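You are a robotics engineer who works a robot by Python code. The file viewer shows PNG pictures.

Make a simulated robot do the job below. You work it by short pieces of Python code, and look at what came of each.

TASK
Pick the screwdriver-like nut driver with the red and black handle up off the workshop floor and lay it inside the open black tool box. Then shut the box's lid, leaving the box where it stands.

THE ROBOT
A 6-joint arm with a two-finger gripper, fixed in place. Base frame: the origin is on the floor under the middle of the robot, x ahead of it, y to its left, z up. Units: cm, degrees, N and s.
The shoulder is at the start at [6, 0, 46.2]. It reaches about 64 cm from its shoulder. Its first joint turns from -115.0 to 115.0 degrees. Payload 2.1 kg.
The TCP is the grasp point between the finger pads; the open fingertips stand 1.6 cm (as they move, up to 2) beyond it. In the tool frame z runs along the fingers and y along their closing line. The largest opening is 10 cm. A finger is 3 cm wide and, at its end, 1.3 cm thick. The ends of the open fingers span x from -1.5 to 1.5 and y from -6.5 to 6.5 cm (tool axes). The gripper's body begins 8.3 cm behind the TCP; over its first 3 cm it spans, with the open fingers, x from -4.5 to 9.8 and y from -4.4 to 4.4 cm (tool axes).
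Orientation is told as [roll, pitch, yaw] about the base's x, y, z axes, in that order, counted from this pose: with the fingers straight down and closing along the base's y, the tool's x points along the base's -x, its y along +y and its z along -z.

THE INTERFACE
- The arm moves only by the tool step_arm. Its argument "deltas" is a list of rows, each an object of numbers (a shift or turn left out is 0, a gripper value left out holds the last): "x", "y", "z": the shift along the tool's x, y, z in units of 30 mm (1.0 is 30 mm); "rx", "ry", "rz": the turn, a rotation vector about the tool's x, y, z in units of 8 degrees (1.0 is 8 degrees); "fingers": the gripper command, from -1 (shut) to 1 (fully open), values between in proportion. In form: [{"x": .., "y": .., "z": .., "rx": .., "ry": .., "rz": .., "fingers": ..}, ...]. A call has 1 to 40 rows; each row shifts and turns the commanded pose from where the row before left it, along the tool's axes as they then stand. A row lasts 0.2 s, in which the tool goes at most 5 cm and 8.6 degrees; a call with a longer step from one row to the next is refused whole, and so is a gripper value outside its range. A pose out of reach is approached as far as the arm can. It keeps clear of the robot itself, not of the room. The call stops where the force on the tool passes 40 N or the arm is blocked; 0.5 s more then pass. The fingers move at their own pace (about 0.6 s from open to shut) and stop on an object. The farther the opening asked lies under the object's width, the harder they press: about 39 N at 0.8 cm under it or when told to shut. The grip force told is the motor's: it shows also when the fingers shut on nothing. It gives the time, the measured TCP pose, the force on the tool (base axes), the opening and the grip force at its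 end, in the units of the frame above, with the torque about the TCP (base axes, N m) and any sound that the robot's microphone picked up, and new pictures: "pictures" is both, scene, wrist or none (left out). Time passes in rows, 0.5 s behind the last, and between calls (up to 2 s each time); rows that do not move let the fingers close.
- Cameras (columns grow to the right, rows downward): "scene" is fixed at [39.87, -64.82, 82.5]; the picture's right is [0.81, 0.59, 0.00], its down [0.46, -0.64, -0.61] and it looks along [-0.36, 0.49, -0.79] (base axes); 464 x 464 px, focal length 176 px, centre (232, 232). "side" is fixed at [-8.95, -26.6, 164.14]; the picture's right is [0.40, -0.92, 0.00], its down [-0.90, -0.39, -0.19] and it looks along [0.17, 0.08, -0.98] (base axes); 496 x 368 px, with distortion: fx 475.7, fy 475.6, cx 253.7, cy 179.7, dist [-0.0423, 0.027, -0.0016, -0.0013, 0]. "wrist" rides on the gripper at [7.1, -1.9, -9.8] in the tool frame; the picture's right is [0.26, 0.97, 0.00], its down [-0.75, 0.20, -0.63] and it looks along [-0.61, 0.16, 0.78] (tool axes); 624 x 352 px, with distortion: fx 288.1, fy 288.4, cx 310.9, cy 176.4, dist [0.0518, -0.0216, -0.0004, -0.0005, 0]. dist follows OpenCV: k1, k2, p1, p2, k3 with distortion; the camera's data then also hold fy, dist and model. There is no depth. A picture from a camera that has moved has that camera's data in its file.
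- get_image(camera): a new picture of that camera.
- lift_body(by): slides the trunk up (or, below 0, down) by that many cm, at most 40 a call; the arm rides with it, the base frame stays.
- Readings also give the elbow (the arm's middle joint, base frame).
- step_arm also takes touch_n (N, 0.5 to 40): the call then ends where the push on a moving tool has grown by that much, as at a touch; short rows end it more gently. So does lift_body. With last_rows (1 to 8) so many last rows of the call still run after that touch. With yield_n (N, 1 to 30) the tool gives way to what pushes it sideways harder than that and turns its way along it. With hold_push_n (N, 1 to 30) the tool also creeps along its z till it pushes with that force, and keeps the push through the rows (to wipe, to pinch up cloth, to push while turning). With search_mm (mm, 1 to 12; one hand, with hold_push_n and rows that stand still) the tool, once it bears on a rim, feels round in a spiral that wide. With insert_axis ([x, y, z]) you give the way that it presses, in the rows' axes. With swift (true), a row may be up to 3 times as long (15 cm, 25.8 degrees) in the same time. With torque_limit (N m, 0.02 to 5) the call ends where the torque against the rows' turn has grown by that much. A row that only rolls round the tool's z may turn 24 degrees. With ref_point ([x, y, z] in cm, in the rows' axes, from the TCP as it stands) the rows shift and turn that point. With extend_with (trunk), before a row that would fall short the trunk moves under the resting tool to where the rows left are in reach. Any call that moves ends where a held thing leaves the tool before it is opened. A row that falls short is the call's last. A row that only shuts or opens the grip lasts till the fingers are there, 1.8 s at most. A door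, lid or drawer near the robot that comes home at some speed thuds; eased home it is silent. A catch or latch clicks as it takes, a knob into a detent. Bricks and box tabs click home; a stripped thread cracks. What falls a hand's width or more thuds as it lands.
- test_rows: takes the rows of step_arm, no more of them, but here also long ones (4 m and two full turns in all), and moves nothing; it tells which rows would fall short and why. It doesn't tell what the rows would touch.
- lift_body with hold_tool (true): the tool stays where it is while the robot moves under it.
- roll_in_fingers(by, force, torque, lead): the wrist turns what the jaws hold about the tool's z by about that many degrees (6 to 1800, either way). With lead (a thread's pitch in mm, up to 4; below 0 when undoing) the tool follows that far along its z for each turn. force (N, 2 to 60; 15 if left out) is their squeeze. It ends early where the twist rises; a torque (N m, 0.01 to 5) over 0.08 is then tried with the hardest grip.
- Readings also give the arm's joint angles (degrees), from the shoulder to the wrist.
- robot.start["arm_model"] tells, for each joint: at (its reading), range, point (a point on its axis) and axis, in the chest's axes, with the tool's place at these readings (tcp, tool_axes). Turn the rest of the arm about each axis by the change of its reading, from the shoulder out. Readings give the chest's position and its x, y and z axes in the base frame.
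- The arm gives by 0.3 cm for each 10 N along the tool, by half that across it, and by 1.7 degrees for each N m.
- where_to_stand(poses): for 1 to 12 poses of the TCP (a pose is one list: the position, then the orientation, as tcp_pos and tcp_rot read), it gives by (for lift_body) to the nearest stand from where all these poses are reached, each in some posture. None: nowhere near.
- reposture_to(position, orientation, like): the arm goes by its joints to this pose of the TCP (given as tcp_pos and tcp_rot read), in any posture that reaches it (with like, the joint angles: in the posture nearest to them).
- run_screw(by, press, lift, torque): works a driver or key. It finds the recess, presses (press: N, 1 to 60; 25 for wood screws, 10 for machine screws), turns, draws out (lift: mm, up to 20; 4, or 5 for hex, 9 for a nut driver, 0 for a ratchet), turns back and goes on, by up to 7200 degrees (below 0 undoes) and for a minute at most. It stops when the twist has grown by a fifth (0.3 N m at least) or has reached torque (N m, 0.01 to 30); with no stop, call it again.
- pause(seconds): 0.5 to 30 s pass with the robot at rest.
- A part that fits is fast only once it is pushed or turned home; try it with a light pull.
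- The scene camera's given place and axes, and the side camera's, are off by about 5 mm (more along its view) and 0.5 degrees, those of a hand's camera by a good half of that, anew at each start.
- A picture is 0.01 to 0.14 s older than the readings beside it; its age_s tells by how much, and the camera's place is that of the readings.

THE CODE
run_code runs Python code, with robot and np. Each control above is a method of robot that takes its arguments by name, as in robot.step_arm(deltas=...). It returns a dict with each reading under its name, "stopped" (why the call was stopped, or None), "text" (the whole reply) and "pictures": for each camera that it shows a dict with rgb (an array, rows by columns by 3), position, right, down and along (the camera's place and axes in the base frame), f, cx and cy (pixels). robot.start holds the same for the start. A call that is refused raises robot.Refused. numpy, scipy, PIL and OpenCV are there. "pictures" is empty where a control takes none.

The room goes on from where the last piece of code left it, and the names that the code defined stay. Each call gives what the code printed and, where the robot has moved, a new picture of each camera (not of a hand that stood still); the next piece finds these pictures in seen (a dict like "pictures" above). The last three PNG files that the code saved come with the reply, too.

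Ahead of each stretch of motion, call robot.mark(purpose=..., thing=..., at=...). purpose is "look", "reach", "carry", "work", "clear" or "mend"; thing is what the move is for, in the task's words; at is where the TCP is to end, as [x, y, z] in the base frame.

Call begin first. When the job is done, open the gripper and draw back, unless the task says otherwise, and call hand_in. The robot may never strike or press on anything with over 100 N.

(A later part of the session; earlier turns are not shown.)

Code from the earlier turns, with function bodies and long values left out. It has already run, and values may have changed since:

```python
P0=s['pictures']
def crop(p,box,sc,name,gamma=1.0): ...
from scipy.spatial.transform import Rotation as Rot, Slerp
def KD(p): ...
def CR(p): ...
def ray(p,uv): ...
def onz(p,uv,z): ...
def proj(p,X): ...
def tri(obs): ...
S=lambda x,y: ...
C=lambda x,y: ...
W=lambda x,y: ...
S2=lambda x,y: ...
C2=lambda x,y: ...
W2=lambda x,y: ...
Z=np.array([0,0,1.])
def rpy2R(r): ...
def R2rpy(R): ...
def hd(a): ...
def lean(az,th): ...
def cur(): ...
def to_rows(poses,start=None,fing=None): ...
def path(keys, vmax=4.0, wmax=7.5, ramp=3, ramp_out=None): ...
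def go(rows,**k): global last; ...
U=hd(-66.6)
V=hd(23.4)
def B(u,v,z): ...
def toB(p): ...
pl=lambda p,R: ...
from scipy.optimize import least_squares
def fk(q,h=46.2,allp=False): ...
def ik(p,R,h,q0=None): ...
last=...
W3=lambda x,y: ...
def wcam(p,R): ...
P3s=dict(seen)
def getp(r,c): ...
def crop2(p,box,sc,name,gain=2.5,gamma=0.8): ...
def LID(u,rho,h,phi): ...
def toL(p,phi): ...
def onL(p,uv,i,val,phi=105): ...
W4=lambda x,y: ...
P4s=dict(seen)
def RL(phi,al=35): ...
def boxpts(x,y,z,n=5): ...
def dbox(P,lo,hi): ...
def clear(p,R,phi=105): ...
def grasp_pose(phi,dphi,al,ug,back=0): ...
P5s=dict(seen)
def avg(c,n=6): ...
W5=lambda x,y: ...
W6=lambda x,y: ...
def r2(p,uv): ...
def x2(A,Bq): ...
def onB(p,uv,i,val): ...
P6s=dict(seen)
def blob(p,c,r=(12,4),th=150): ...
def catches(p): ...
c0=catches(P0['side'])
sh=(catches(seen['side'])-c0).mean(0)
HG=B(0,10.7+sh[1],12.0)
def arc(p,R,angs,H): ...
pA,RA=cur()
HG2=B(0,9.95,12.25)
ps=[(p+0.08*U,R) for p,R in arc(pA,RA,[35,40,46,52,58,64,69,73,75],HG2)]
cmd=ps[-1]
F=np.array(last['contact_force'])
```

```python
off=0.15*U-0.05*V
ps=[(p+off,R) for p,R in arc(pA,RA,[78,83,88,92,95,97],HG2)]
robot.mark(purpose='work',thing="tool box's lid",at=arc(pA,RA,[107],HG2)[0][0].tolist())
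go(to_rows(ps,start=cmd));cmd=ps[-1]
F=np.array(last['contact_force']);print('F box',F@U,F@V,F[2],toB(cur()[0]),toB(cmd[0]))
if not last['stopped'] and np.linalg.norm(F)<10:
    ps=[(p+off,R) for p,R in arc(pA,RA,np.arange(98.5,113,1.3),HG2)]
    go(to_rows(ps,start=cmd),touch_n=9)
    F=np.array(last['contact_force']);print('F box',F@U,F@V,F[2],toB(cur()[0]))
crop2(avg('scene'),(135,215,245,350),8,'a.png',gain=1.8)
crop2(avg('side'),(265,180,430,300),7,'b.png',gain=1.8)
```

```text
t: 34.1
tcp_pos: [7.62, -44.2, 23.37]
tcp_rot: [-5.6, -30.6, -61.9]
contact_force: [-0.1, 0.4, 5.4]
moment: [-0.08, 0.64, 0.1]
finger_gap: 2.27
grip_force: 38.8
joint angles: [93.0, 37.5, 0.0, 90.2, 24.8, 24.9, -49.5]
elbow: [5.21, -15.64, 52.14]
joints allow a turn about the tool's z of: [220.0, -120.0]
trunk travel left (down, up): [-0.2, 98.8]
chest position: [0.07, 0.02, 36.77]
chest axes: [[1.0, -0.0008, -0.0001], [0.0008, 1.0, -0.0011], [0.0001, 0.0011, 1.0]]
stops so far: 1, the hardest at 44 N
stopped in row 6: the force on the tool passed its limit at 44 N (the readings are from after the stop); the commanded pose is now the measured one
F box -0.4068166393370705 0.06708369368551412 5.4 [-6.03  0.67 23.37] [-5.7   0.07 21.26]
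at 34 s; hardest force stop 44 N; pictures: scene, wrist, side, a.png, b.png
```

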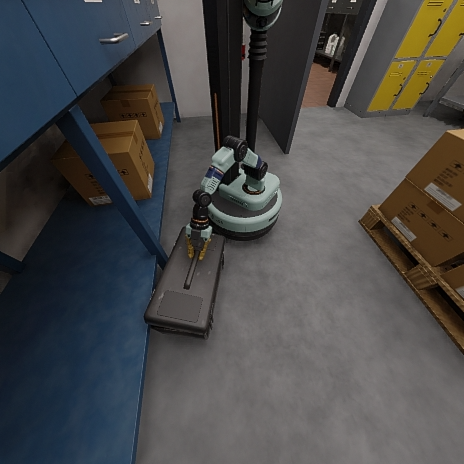

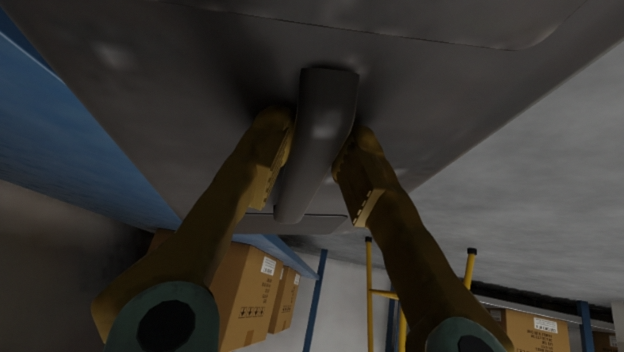

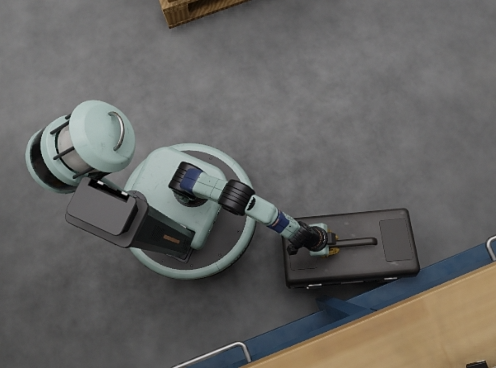

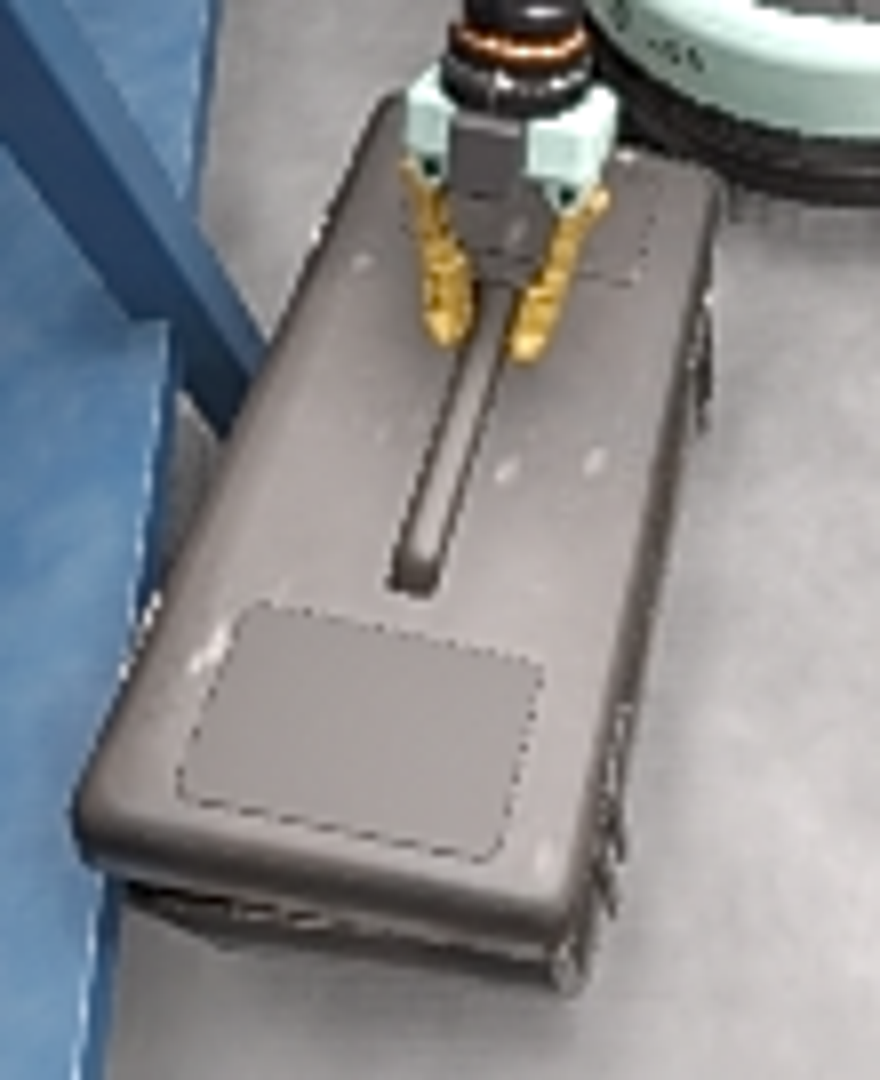

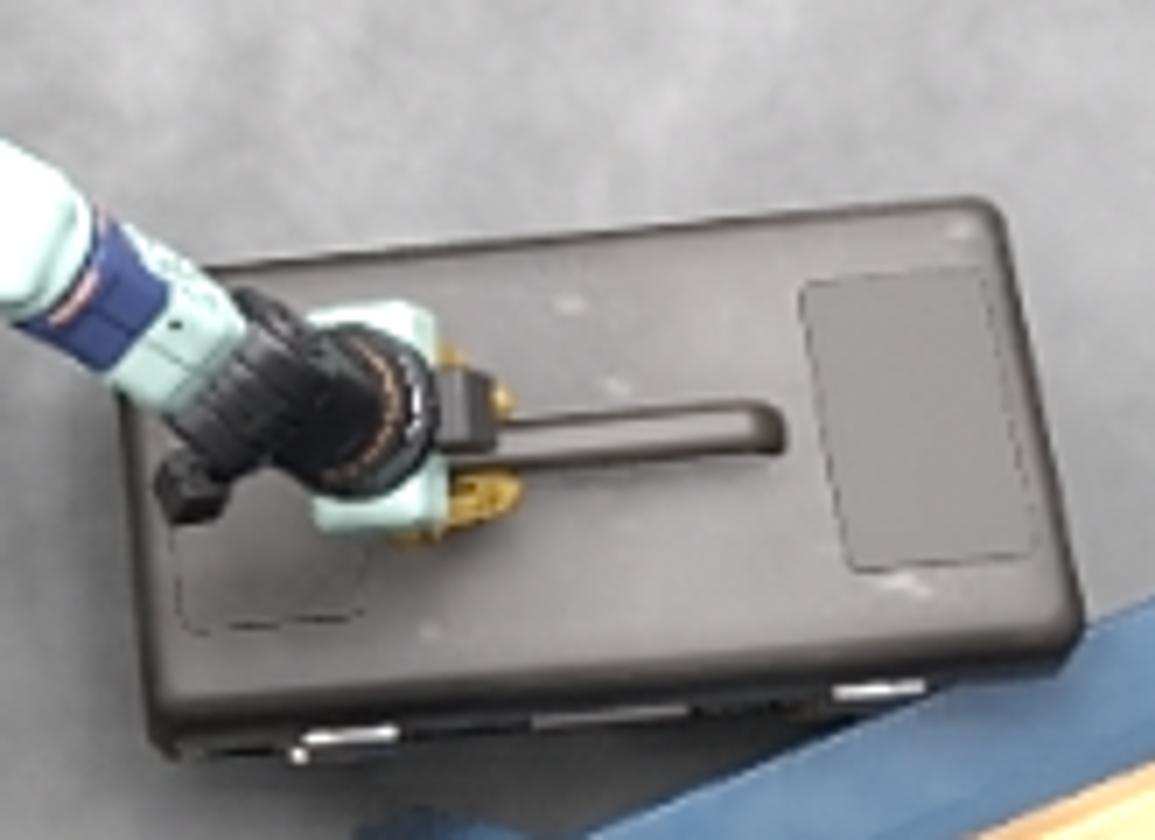

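```python
P8s={c:avg(c,10) for c in ('scene','side','wrist')}
crop2(P8s['scene'],(130,285,225,350),12,'a.png',gain=2.2)
crop2(P8s['side'],(370,235,450,305),13,'b.png',gain=2.2)
crop2(P8s['wrist'],(0,0,330,300),3.4,'c.png',gain=2.8)
# shelf edge, traced by colour in the start and present pictures
def edge_scene(p,ys):
    im=p['rgb'].astype(float);b=im[...,2]-im[...,0];o=[]
    for y in ys:
        r=b[y,120:185];th=np.median(b[y,int(163-(y-200)*.105)-8:int(163-(y-200)*.105)-3])/2
        i=np.where(r>th)[0].max();o.append((120+i+.5+(r[i]-th)/(r[i]-r[i+1]),y+.5))
    return np.array(o)
def edge_side(p,xs):
    im=p['rgb'].astype(float);b=im[...,2]-im[...,0];o=[]
    for x in xs:
        y0=int(368-(x-173)*.397)-8;r=b[y0:y0+18,x];th=r.max()/2
        i=np.where(r>th)[0].min();o.append((x+.5,y0+i+.5-(r[i]-th)/(r[i]-r[i-1])))
    return np.array(o)
es=edge_scene(P8s['scene'],list(range(130,230,10))+list(range(265,290,8))+list(range(340,460,10)))
ed=edge_side(P8s['side'],list(range(255,315,8))+list(range(425,485,8)))
print(es.T);print(ed.T)
for z in (16,18,20,22):
    A=np.array([onz(P8s['scene'],tuple(e),z) for e in es]);Bb=np.array([onz(P8s['side'],tuple(e),z) for e in ed])
    A=toB(A);Bb=toB(Bb)
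    print(z,'scene',np.polyfit(A[:,0]-20,A[:,1],1).round(3).tolist(),'side',np.polyfit(Bb[:,0]-20,Bb[:,1],1).round(3).tolist())
```

```text
[[172.12 170.73 169.34 168.23 167.47 166.31 164.97 163.71 162.61 161.44 156.51 155.34 154.9  152.91 148.86 147.56 146.42 145.34 143.94 142.82 141.77 140.73
  139.51 138.44 137.54 136.38]
 [130.5  140.5  150.5  160.5  170.5  180.5  190.5  200.5  210.5  220.5  265.5  273.5  281.5  289.5  340.5  350.5  360.5  370.5  380.5  390.5  400.5  410.5
  420.5  430.5  440.5  450.5 ]]
[[255.5  263.5  271.5  279.5  287.5  295.5  303.5  311.5  425.5  433.5  441.5  449.5  457.5  465.5  473.5  481.5 ]
 [336.84 333.63 330.51 327.29 323.81 320.68 317.38 314.25 267.27 263.9  260.87 257.74 254.18 250.75 247.51 244.08]]
16 scene [0.395, -7.759] side [0.394, -7.769]
18 scene [0.395, -6.929] side [0.394, -7.507]
20 scene [0.395, -6.099] side [0.394, -7.244]
22 scene [0.395, -5.27] side [0.394, -6.982]
at 34 s; pictures: a.png, b.png, c.png
```

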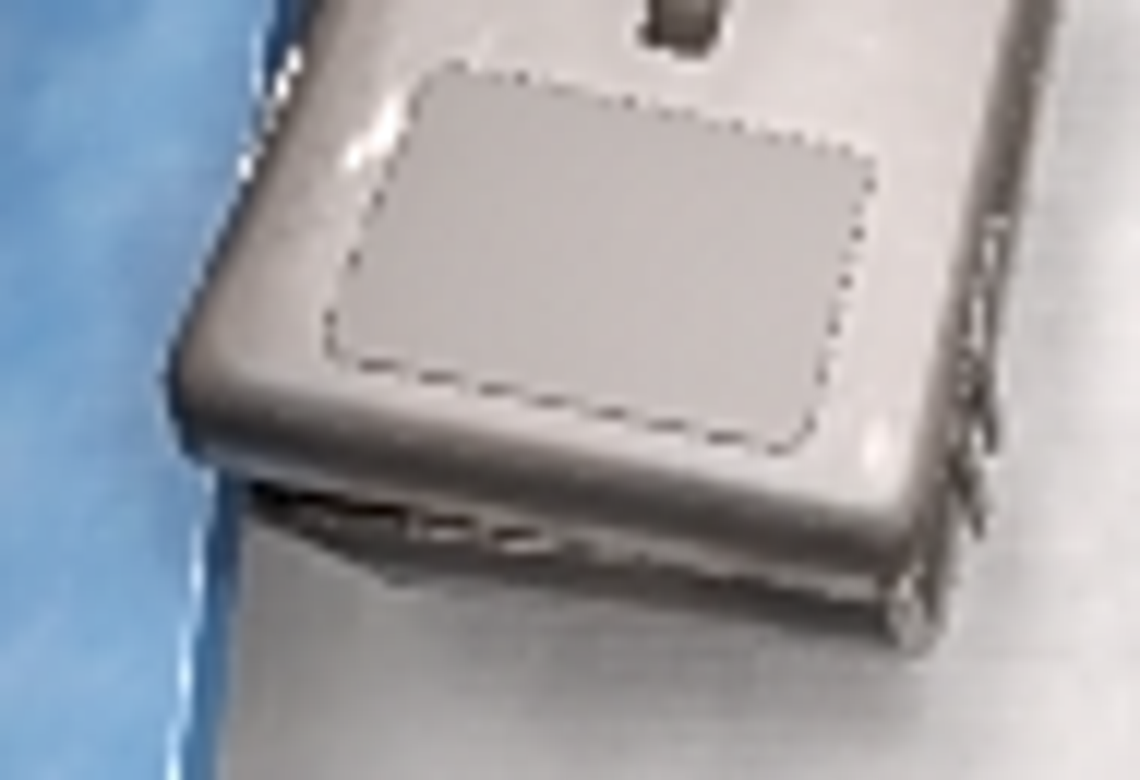

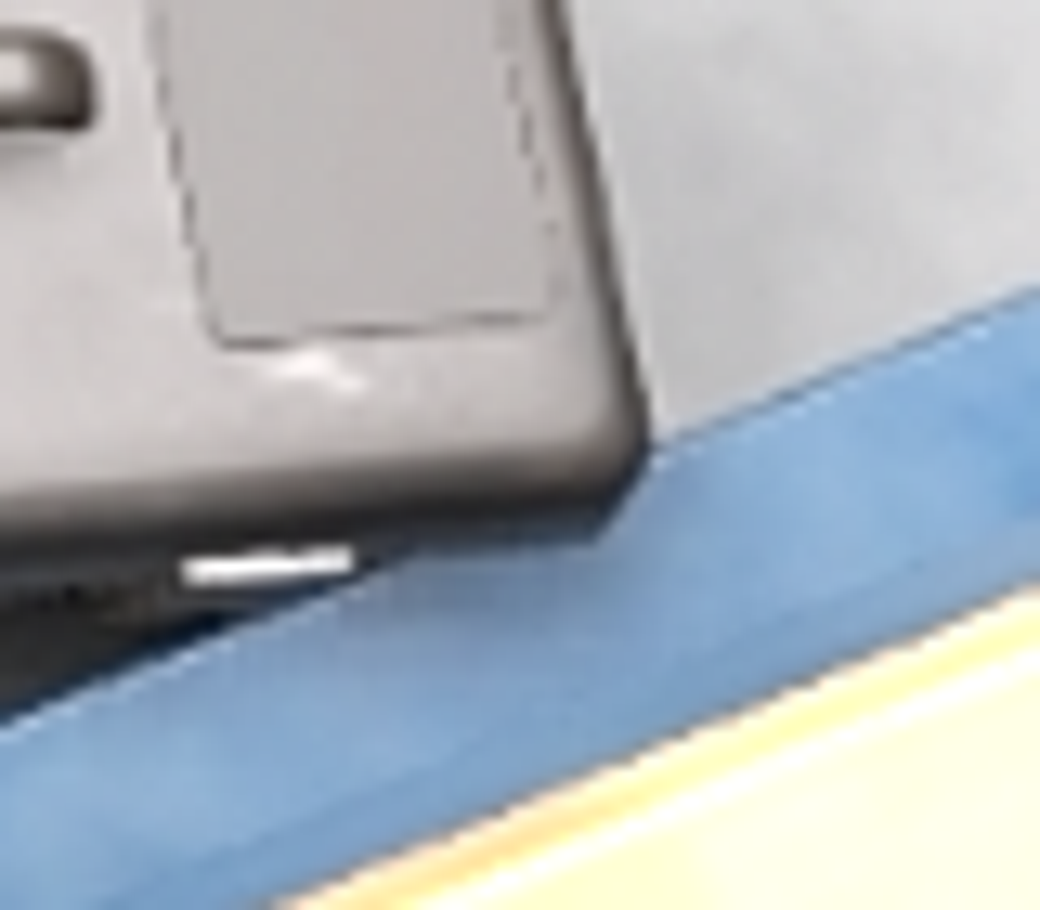

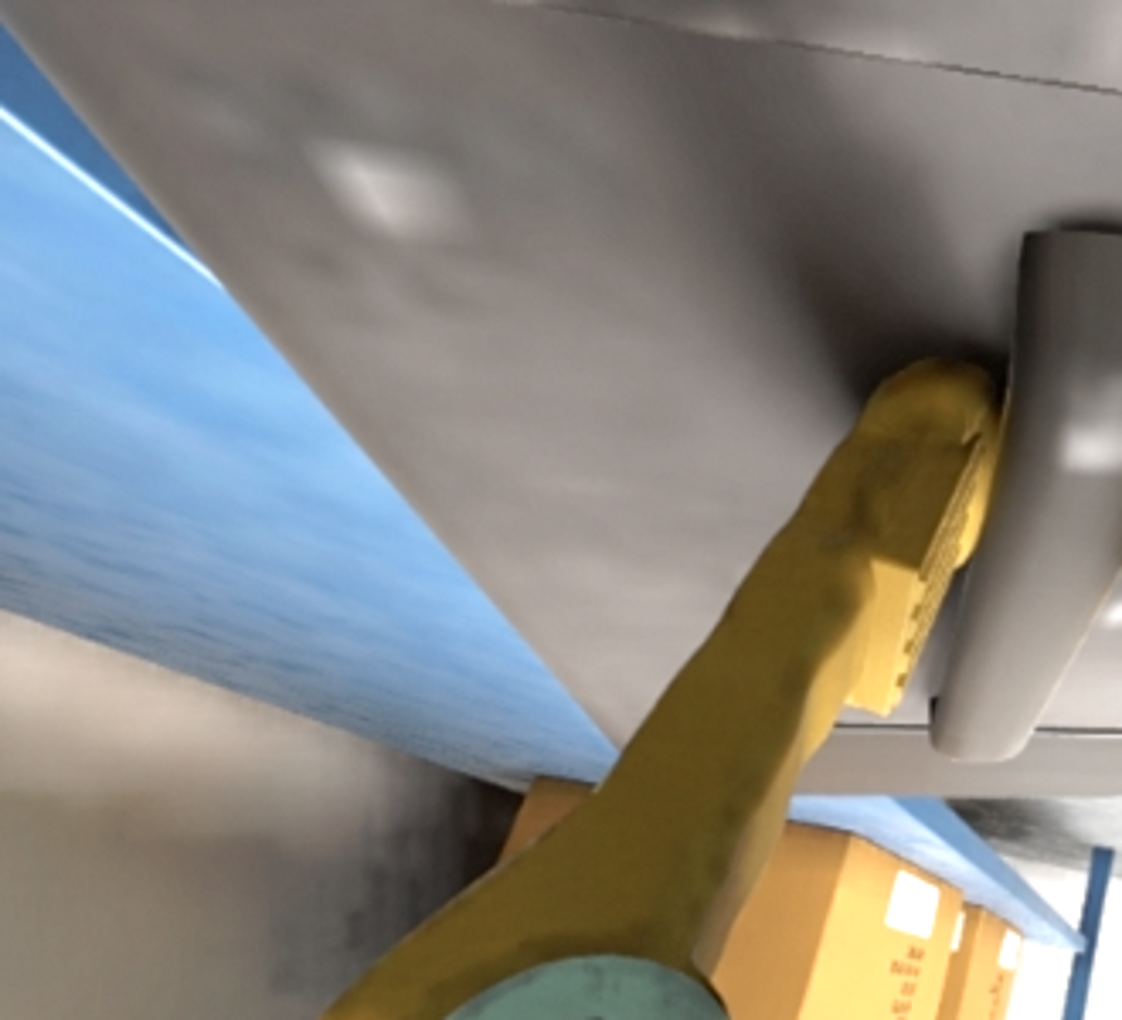

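```python
S8=lambda x,y:(P8s['side'],(265+x/7,180+y/7))
C8=lambda x,y:(P8s['scene'],(135+x/8,215+y/8))
S9=lambda x,y:(P8s['side'],(370+x/13,235+y/13))
C9=lambda x,y:(P8s['scene'],(130+x/12,285+y/12))
W9=lambda x,y:(P8s['wrist'],(x/3.4,y/3.4))
for k,o in {'pad near back':[S8(798,283),C8(548,660)],'pad near back w':[S8(798,283),C8(548,660),(P8s['wrist'],(349,216))],'pad near front':[S8(845,574),C8(250,597)],'pad far front':[S8(1038,556),C8(172,793)],'pad far back':[S8(983,266),C8(497,866)],
 'rim far front':[S9(600,540),C9(190,455)],'latch2':[S9(267,568),C9(270,115)],'latch1':[S8(352,738),C8(328,222)],'bar end':[S8(765,422),C8(418,562)]}.items():
    X,e=tri(o);print(k,toB(X),e)
# shelf top edge: plane through its vertical face
def onshelf(p,uv,v20=-7.7):
    o,d=ray(p,uv);a=toB(o);b=toB(o+d)-a
    t=(v20+.395*(a[0]-20)-a[1])/(b[1]-.395*b[0]);return a+t*b
for v20 in (-7.7,-7.4):
    print('shelf top',v20,onshelf(*C9(178,760),v20),onshelf(*C9(198,580),v20),onshelf(*W9(0,108),v20),onshelf(*W9(215,283),v20),'bottom',onshelf(*C9(222,700),v20))
print('box near front',toB(onz(*S8(160,755),12)),'catch1 near end',toB(onz(*S8(292,755),11.5)),toB(onz(*S(250,977),11.5)))
print('box far back',toB(onz(*C9(925,650),12)),toB(onz(*C(388,828),12)))
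print('box far front bottom',toB(onz(*C9(395,580),0.3)),toB(onz(*C(146,750),0.3)))
crop2(P4s['wrist'],(150,270,450,352),4,'a.png',gain=1.8)
crop2(P3s['wrist'],(90,130,290,270),6,'b.png',gain=2.0)
crop2(P8s['wrist'],(200,190,400,300),6,'c.png',gain=2.0)
```

```text
pad near back [ 9.2   8.13 20.3 ] [array([-0.3, -0.5]), array([-0.5,  0.2])]
pad near back w [ 9.22  8.11 20.62] [array([ 0. , -0.5]), array([-0.7, -0.1]), array([ 1. , -0.5])]
pad near front [10.05 -4.51 22.8 ] [array([-0.2, -0.2]), array([-0.2,  0.1])]
pad far front [18.03 -3.78 23.52] [array([-0.2, -0.2]), array([-0.3,  0.1])]
pad far back [17.32  8.79 20.51] [array([-0.2, -0.2]), array([-0.3,  0.1])]
rim far front [20.58 -8.72 17.42] [array([-0.5, -0.4]), array([-0.6,  0.3])]
latch2 [12.01 -9.44 20.38] [array([0., 0.]), array([ 0., -0.])]
latch1 [-10.58 -11.12  19.37] [array([-0.8, -1. ]), array([-0.9,  0.2])]
bar end [ 6.98  1.88 22.58] [array([-0.2, -0.2]), array([-0.2,  0.1])]
shelf top -7.7 [26.98 -4.94 18.21] [23.22 -6.43 18.3 ] [ -1.23 -16.08  19.43] [  2.27 -14.7   19.53] bottom [25.55 -5.51 15.75]
shelf top -7.4 [26.97 -4.65 18.91] [23.24 -6.12 19.  ] [ -1.45 -15.87  19.56] [  1.99 -14.51  19.66] bottom [25.55 -5.21 16.48]
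box near front [-18.04 -12.39  12.  ] catch1 near end [-12.08 -12.39  11.5 ] [-13.64 -10.85  11.5 ]
box far back [20.08 12.05 12.  ] [19.92 11.13 12.  ]
box far front bottom [21.07 -7.87  0.3 ] [18.12 -8.66  0.3 ]
at 34 s; pictures: a.png, b.png, c.png
```

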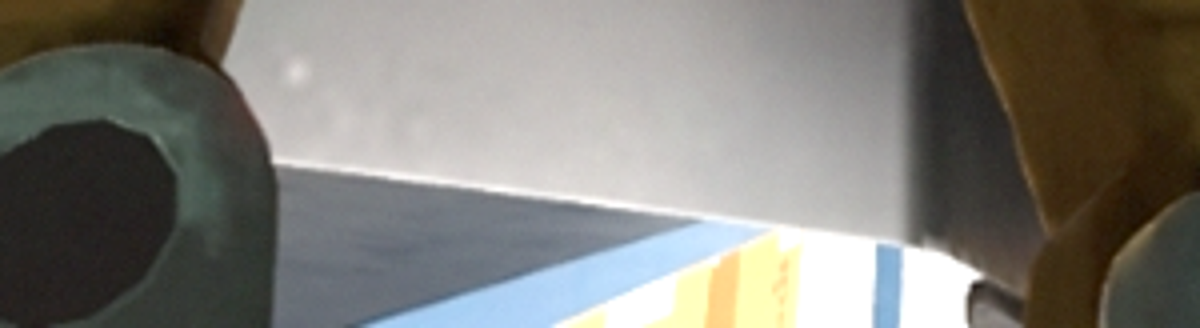

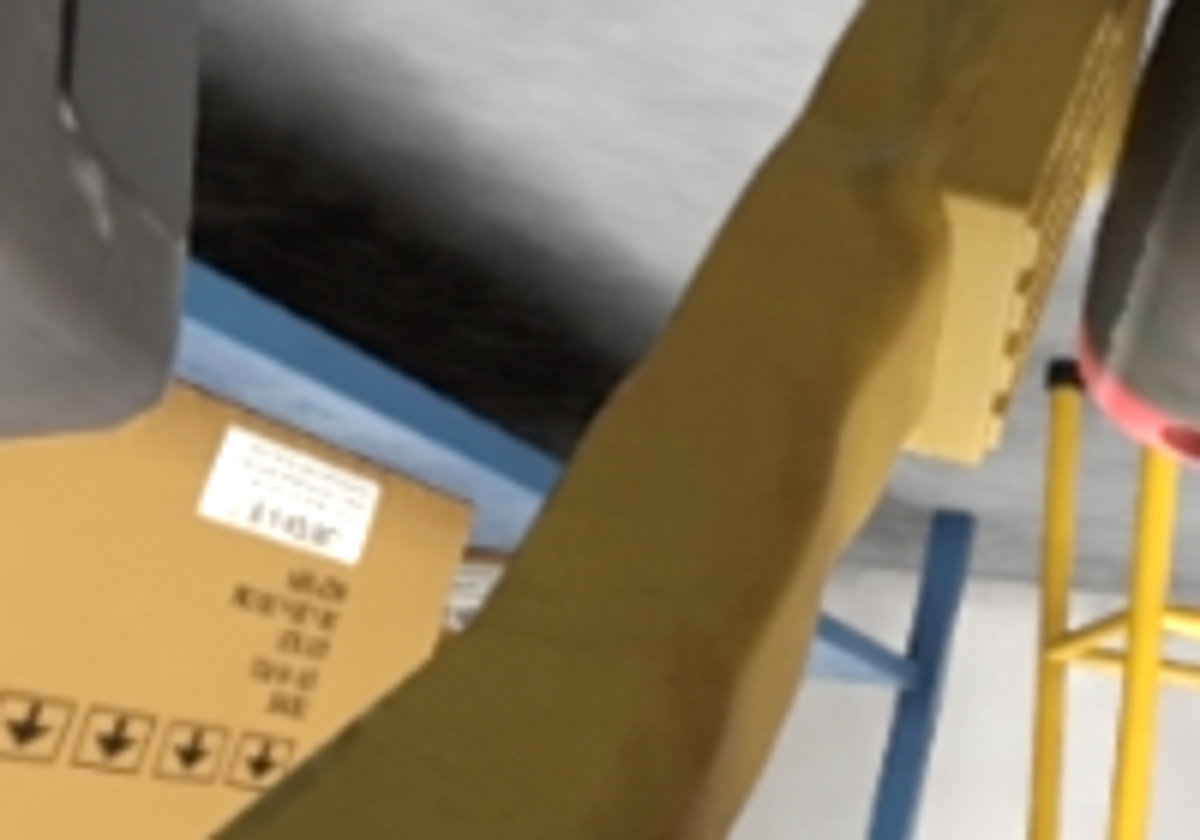

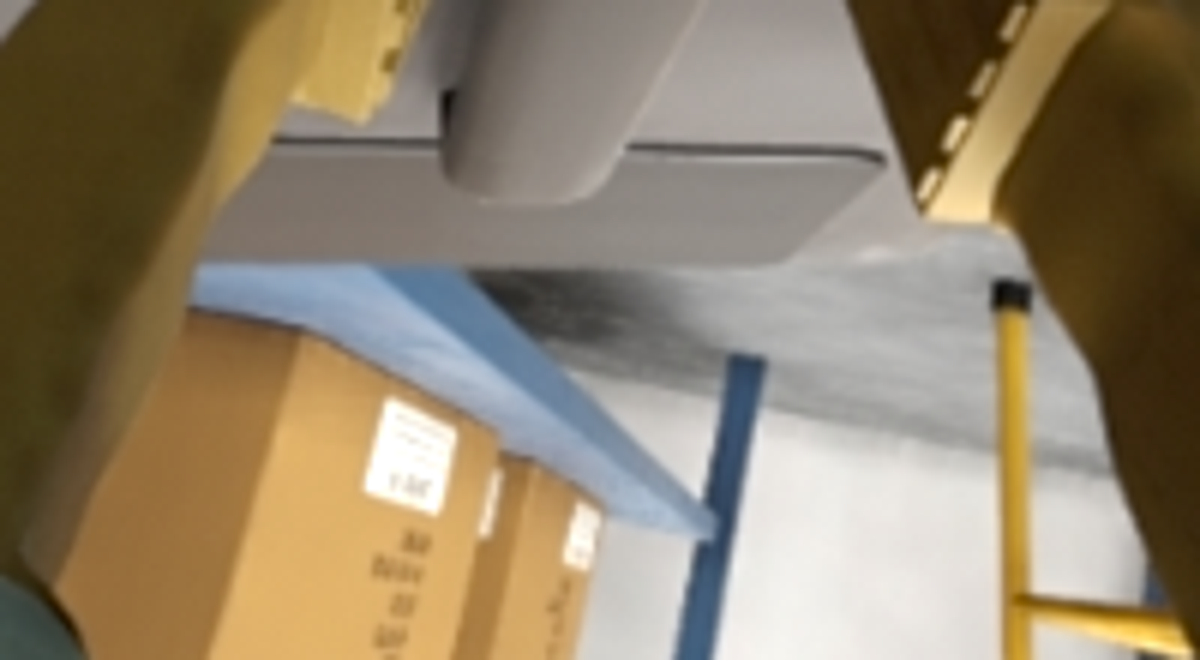

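```python
W4b=lambda x,y:(P4s['wrist'],(150+x/4,270+y/4))
W3b=lambda x,y:(P3s['wrist'],(90+x/6,130+y/6))
W8b=lambda x,y:(P8s['wrist'],(200+x/6,190+y/6))
for v20 in (-7.7,-7.4):
    print(v20,'bottom',[onshelf(*o,v20)[[0,2]] for o in (W4b(365,325),W4b(700,224),W3b(192,258),W3b(560,463),W8b(462,270))])
    print(v20,'top   ',[onshelf(*o,v20)[[0,2]] for o in (W4b(555,325),W4b(775,230),W3b(184,315),W3b(545,497),W8b(366,268))])
# lid pose: axes x=u, y=toward hinge, z=h; origin lid middle at rim level
WP=P8s['wrist']
obs=[((10.2,6.35,4.75),S8(798,283)),((10.2,6.35,4.75),C8(548,660)),((10.2,-6.35,4.75),S8(845,574)),((10.2,-6.35,4.75),C8(250,597)),
((18.3,-6.35,4.75),S8(1038,556)),((18.3,-6.35,4.75),C8(172,793)),((18.3,6.35,4.75),S8(983,266)),((18.3,6.35,4.75),C8(497,866)),
((11.2,-10.75,0.3),S9(267,568)),((-11.3,-10.75,0.3),S8(352,738)),
((10.2,6.35,4.75),W8b(893,157)),((18.3,6.35,4.75),W8b(783,266)),((-8.45,-1.15,4.5),(WP,(301.5,68))),((-8.45,1.15,4.5),(WP,(359,72)))]
Bm=np.column_stack([U,V,Z])
def lidT(x): return B(*x[:3]),Bm@Rot.from_euler('xyz',x[3:6],degrees=True).as_matrix()
def res(x):
    o,M=lidT(x);r=[]
    for m,(p,uv) in obs:
        X=o+M@np.array(m)
        if p is WP: r+=list((proj(p,X)[0]-uv)/3)
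        else: r+=list(proj(p,X-x[6]*Z)[0]-uv)
    return np.array(r+[(x[6]-.5)*2])
r=least_squares(res,[0,0,17,-12,-3,4,.5]);print(r.x,r.fun.round(1))
oL,ML=lidT(r.x);pH,RH=cur()
gp,gR=ML.T@(pH-oL),ML.T@RH
print('tcp in lid',gp,'hand vs lid',Rot.from_matrix(Bm@gR@lean(-66.6,30).T).as_rotvec(degrees=True)@Bm)
crop2(WP,(140,0,624,120),2.5,'a.png',gain=2.8)
```

```text
-7.7 bottom [array([29.19, 17.2 ]), array([66.57, 17.21]), array([58.03, 17.42]), array([89.59, 17.48]), array([56.31, 16.77])]
-7.7 top    [array([44.85, 19.41]), array([89.25, 19.21]), array([58.73, 19.77]), array([89.09, 19.76]), array([44.96, 19.35])]
-7.4 bottom [array([28.59, 17.08]), array([65.41, 17.09]), array([57.6 , 17.53]), array([89.01, 17.59]), array([55.27, 16.93])]
-7.4 top    [array([44.01, 19.26]), array([87.76, 19.06]), array([58.31, 19.86]), array([88.51, 19.85]), array([44.08, 19.48])]
[ -0.05  -0.2   17.08 -13.94  -3.47   5.26   0.56] [-0.3  0.  -0.9  0.2  0.6 -1.  -0.2  0.1  0.6 -1.  -0.2  0.8 -0.1 -0.1 -0.5 -0.2 -0.8  0.2 -0.8  0.4 -0.1  0.2 -0.4 -0.  -0.6 -0.5  0.8  0.3  0.1]
tcp in lid [-5.48 -0.23  6.78] hand vs lid [ 8.99  3.27 -2.87]
at 34 s; pictures: a.png
```

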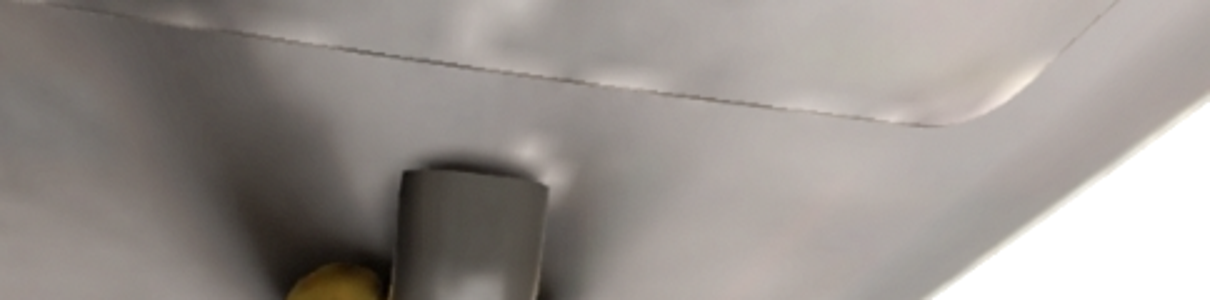

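```python
nS=np.array([-0.367,0.930]);HL=np.array([0,10.65,-0.65])
def lid_pose(phi,cu,cv,yaw,hz=12.2):
    Mb=Bm@Rot.from_euler('z',yaw,degrees=True).as_matrix()
    H=B(cu,cv,hz)+Mb@np.array([0,HL[1],0]);M=Mb@Rot.from_euler('x',-phi,degrees=True).as_matrix()
    return H-M@HL,M
def hand_for(T,g=None):
    g=g or (gp,gR);return T[0]+T[1]@g[0],T[1]@g[1]
def corner(T):
    c=toB(T[0]+T[1]@np.array([20,-10.2,-.5]));return c,round(float(nS@(c[:2]-[20,-7.5])),2)
print('now',corner((oL,ML)))
for f in (28,20,12,0): print(f,corner(lid_pose(f,-.4,1.05,7.5)),toB(hand_for(lid_pose(f,-.4,1.05,7.5))[0]))
tg=hand_for(lid_pose(28,-.4,1.05,7.5))
ps=path([cur(),tg],vmax=0.8,wmax=3,ramp=1,ramp_out=2)
t=robot.test_rows(deltas=to_rows(ps+[hand_for(lid_pose(f,-.4,1.05,7.5)) for f in range(25,-4,-3)]))['text'];print(t,len(ps))
if t.startswith('every'):
    robot.mark(purpose='mend',thing="tool box's lid",at=tg[0].tolist())
    go(to_rows(ps)+[{},{}],touch_n=18);cmd=tg
    F=np.array(last['contact_force']);print('F box',F@Bm,np.array(last['moment'])@Bm,toB(cur()[0]),toB(tg[0]))
P9s={c:avg(c,8) for c in ('scene','side','wrist')}
crop2(P9s['scene'],(135,215,245,350),8,'a.png',gain=1.8)
crop2(P9s['side'],(265,180,430,300),7,'b.png',gain=1.8)
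crop2(P9s['wrist'],(230,40,410,250),5,'c.png',gain=2.5)
```

```text
now (array([20.63, -8.36, 20.25]), -1.03)
28 (array([20.43, -3.96, 22.12]), 3.13) [-6.42  4.83 23.87]
20 (array([20.59, -5.15, 19.47]), 1.96) [-6.22  3.28 22.9 ]
12 (array([20.7 , -5.97, 16.68]), 1.17) [-6.04  1.88 21.73]
0 (array([20.76, -6.45, 12.35]), 0.7) [-5.8   0.11 19.63]
every row is in reach 7
t: 36.4
tcp_pos: [11.51, -42.2, 23.81]
tcp_rot: [-19.5, -27.1, -54.2]
contact_force: [-3.3, -1.1, 0.2]
mean force: [-4.13, -1.49, 1.22]
moment: [-0.03, -0.02, -0.25]
finger_gap: 2.22
grip_force: 38.9
joint angles: [79.2, 31.6, 0.0, 101.0, -24.9, 16.6, 1.6]
elbow: [8.69, -13.74, 53.64]
joints allow a turn about the tool's z of: [170.0, -170.0]
trunk travel left (down, up): [-0.2, 98.8]
chest position: [0.06, 0.0, 36.79]
chest axes: [[1.0, 0.0, 0.0003], [0.0, 1.0, -0.0001], [-0.0003, 0.0001, 1.0]]
stops so far: 1, the hardest at 44 N
F box [-0.3  -3.47  0.2 ] [ 0.01 -0.04 -0.25] [-6.32  5.03 23.81] [-6.42  4.83 23.87]
at 36 s; pictures: scene, wrist, side, a.png, b.png, c.png
```

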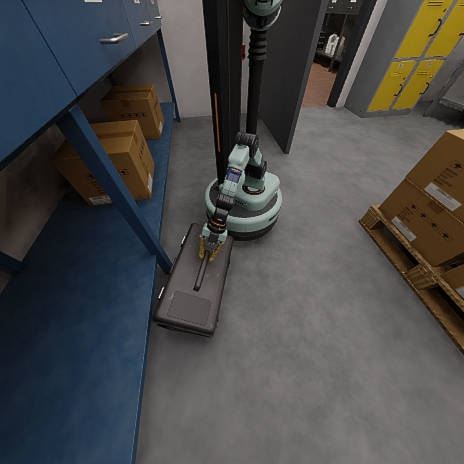

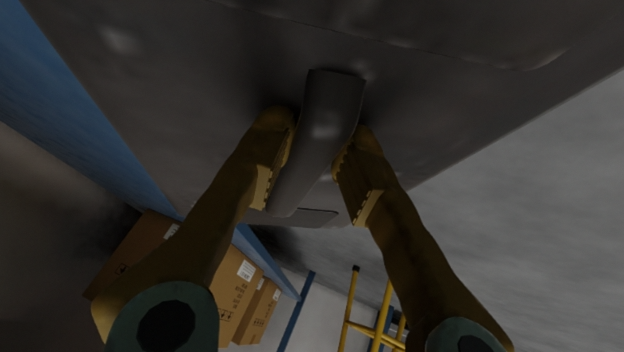

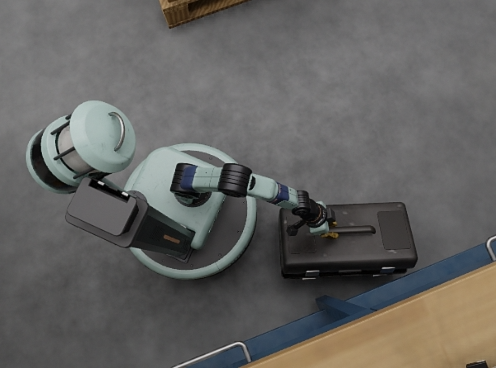

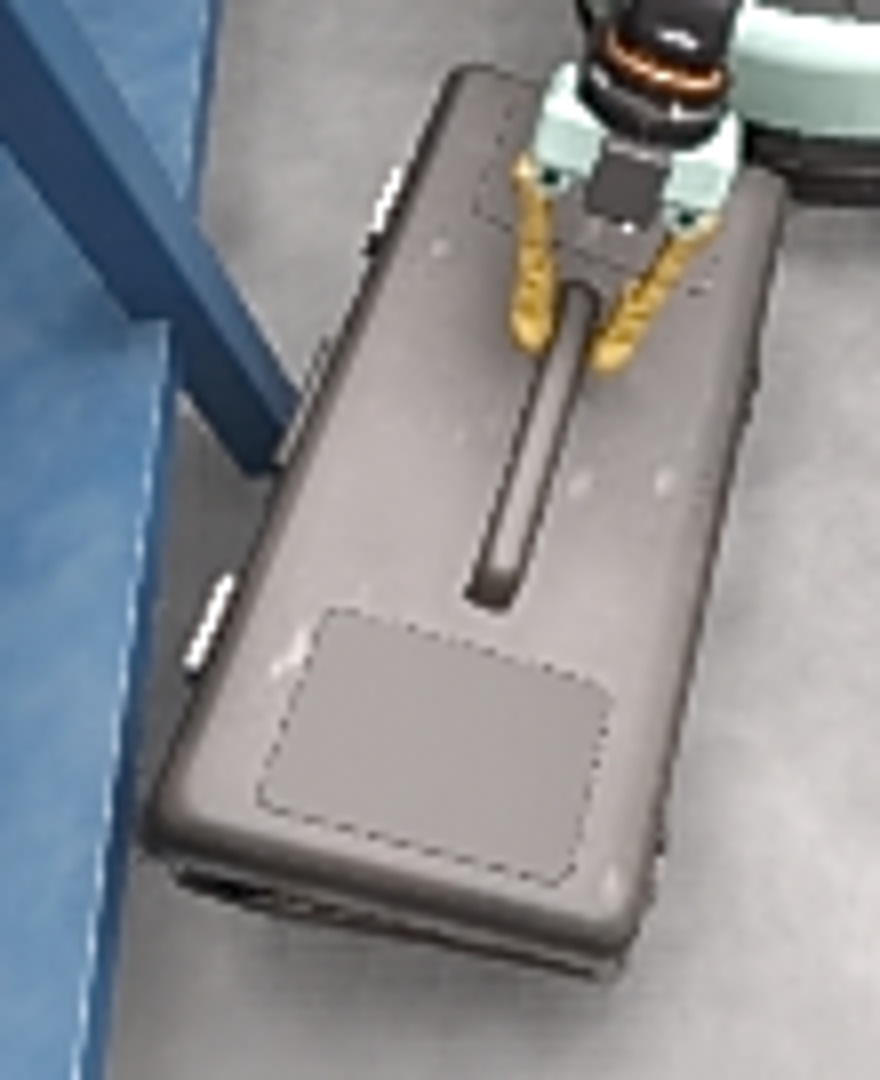

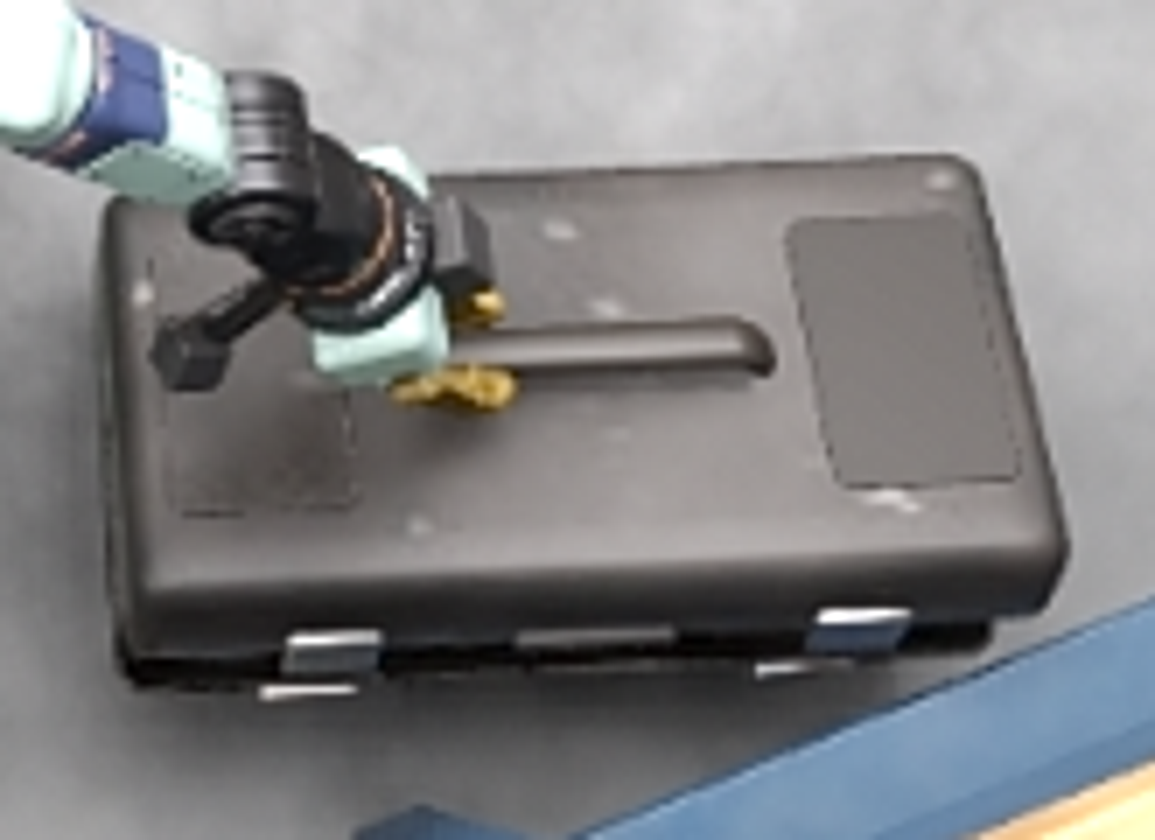

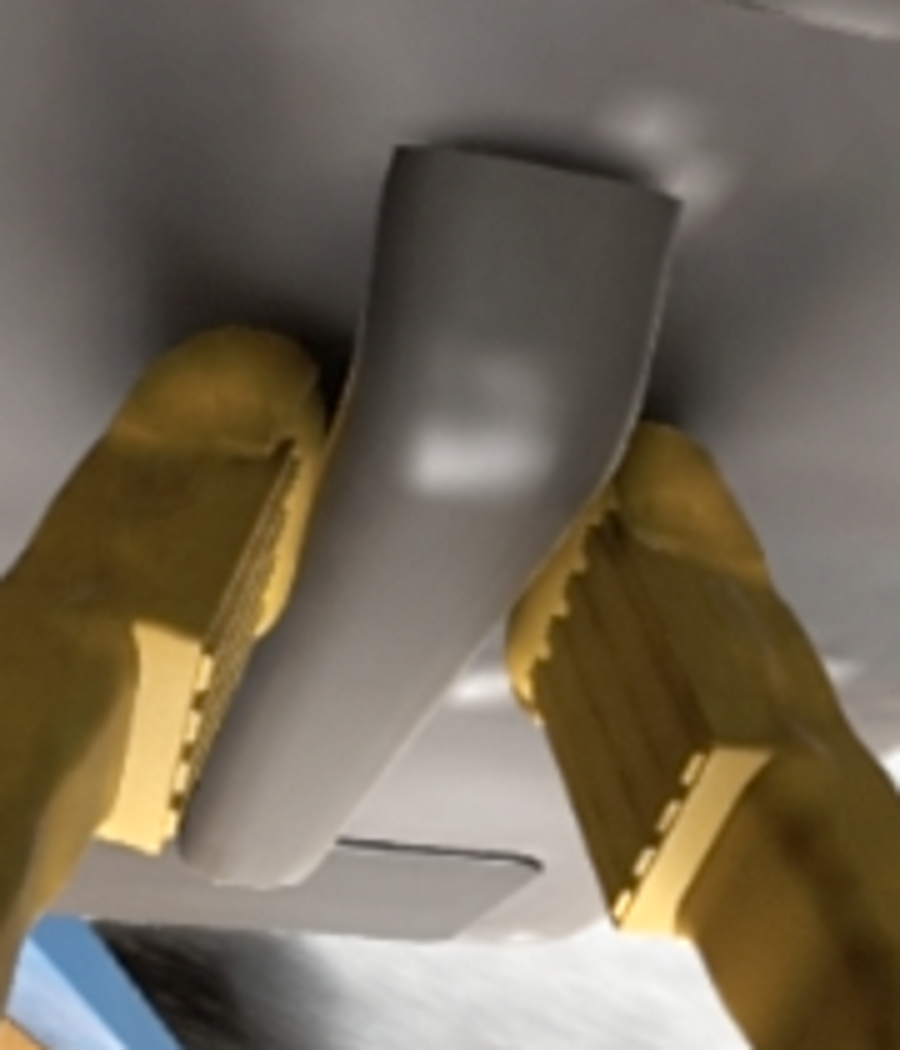

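```python
Sa=lambda x,y:(P9s['side'],(265+x/7,180+y/7))
Ca=lambda x,y:(P9s['scene'],(135+x/8,215+y/8))
WP=P9s['wrist'];Wa=lambda x,y:(WP,(230+x/5,40+y/5))
obs=[((10.2,6.35,4.75),Sa(783,222)),((10.2,6.35,4.75),Ca(616,690)),((10.2,-6.35,4.75),Sa(836,491)),((10.2,-6.35,4.75),Ca(329,603)),
((18.3,-6.35,4.75),Sa(1024,480)),((18.3,-6.35,4.75),Ca(254,803)),((18.3,6.35,4.75),Sa(962,213)),((18.3,6.35,4.75),Ca(568,890)),
((11.2,-10.75,1.75),Sa(865,612)),((-11.3,-10.75,1.75),Sa(333,636)),
((10.2,6.35,4.75),Wa(546,864)),((18.3,6.35,4.75),Wa(450,940)),((-8.45,-1.15,4.5),Wa(395,145)),((-8.45,1.15,4.5),Wa(683,203))]
r=least_squares(res,[0,0,17,-28,0,4,.5]);print(r.x,r.fun.round(1))
oL,ML=lidT(r.x);pH,RH=cur()
gp,gR=ML.T@(pH-oL),ML.T@RH
print('tcp in lid',gp,'hand vs lid',Rot.from_matrix(Bm@gR@lean(-66.6,30).T).as_rotvec(degrees=True)@Bm,'hinge',toB(oL+ML@HL))
ca=np.array([toB(onz(*Sa(*xy),11.5)) for xy in [(308,691),(803,666)]]);print(ca,c0,'yaw',np.degrees(np.arctan2(*(ca[1]-ca[0])[[1,0]])),np.degrees(np.arctan2(*(c0[1]-c0[0])[[1,0]])))
for xy in [(990,648),(996,654)]:
    c=toB(onz(*Sa(*xy),12));print('rim corner',c,nS@(c[:2]-[20,-7.6]))
print('lid corner',corner((oL,ML)),toB(onz(*Sa(1047,610),22)))
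```

```text
[ -0.75   2.77  17.21 -21.46   1.15   2.68   0.51] [-0.3 -0.  -0.8 -0.6 -0.  -0.7 -0.3  0.3  0.1 -0.4 -0.2  1.1 -0.1  0.1 -0.8 -0.2 -0.4 -0.3  0.  -0.1  0.3  0.3 -0.3 -0.  -0.5 -0.3  0.6  0.2  0. ]
tcp in lid [-5.59 -0.02  6.96] hand vs lid [4.16 0.23 0.2 ] hinge [-1.29 12.43 12.71]
[[-11.32  -9.57  11.5 ]
 [ 11.13  -8.44  11.5 ]] [[-11.29 -10.74  11.5 ]
 [ 10.7  -10.73  11.5 ]] yaw 2.8641967364206615 0.023912498073927663
rim corner [19.53 -7.65 12.  ] 0.1289787790009018
rim corner [19.79 -7.92 12.  ] -0.214787190832458
lid corner (array([19.74, -5.96, 20.07]), 1.53) [18.87 -6.06 22.  ]
at 36 s; pictures: none, as the robot has not moved
```

```python
pH,RH=cur()
U2=hd(-66.6+2.8);H2=B(-1.29,12.35,12.45)
def pose_at(a_,s):
    M=Rot.from_rotvec(np.radians(a_)*U2).as_matrix();p=H2+M@(pH-H2);R=M@RH
    Y=Rot.from_euler('z',2.0*s,degrees=True).as_matrix()
    return pH+Y@(p-pH)+s*(-0.25*U+0.35*V),Y@R
angs=np.arange(1.5,26,1.5)
ps=[pose_at(a_,min(1,a_/6)) for a_ in angs]
print(robot.test_rows(deltas=to_rows(ps))['text'],toB(pose_at(21.5,1)[0]))
robot.mark(purpose='work',thing="tool box's lid",at=pose_at(21.5,1)[0].tolist())
go(to_rows(ps),touch_n=9)
print('F box',np.array(last['contact_force'])@Bm,np.array(last['moment'])@Bm,toB(cur()[0]))
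P10={c:avg(c,8) for c in ('scene','side','wrist')}
crop2(P10['scene'],(135,215,245,350),8,'a.png',gain=1.8)
crop2(P10['side'],(265,180,430,300),7,'b.png',gain=1.8)
crop2(P10['wrist'],(230,40,410,250),5,'c.png',gain=2.5)
```

```text
every row is in reach [-6.26  1.72 20.43]
t: 40.6
tcp_pos: [8.06, -43.87, 20.35]
tcp_rot: [8.1, -28.4, -64.4]
contact_force: [2.1, 0.1, 2.1]
moment: [0.04, -0.05, -0.04]
finger_gap: 2.22
grip_force: 38.6
joint angles: [98.1, 48.0, 0.0, 78.4, 36.3, 39.5, -61.3]
elbow: [3.52, -17.71, 48.9]
joints allow a turn about the tool's z of: [230.0, -110.0]
trunk travel left (down, up): [-0.2, 98.8]
chest position: [0.06, 0.0, 36.78]
chest axes: [[1.0, -0.0001, 0.0001], [0.0001, 1.0, -0.0003], [-0.0001, 0.0003, 1.0]]
heard: click
stops so far: 1, the hardest at 44 N
stopped in row 17: the force on the tool changed by as much as was asked; the commanded pose now lies on the row's line, as far along as the tool got
F box [0.74 1.97 2.1 ] [ 0.06  0.02 -0.04] [-6.16  1.2  20.35]
at 41 s; pictures: scene, wrist, side, a.png, b.png, c.png
```

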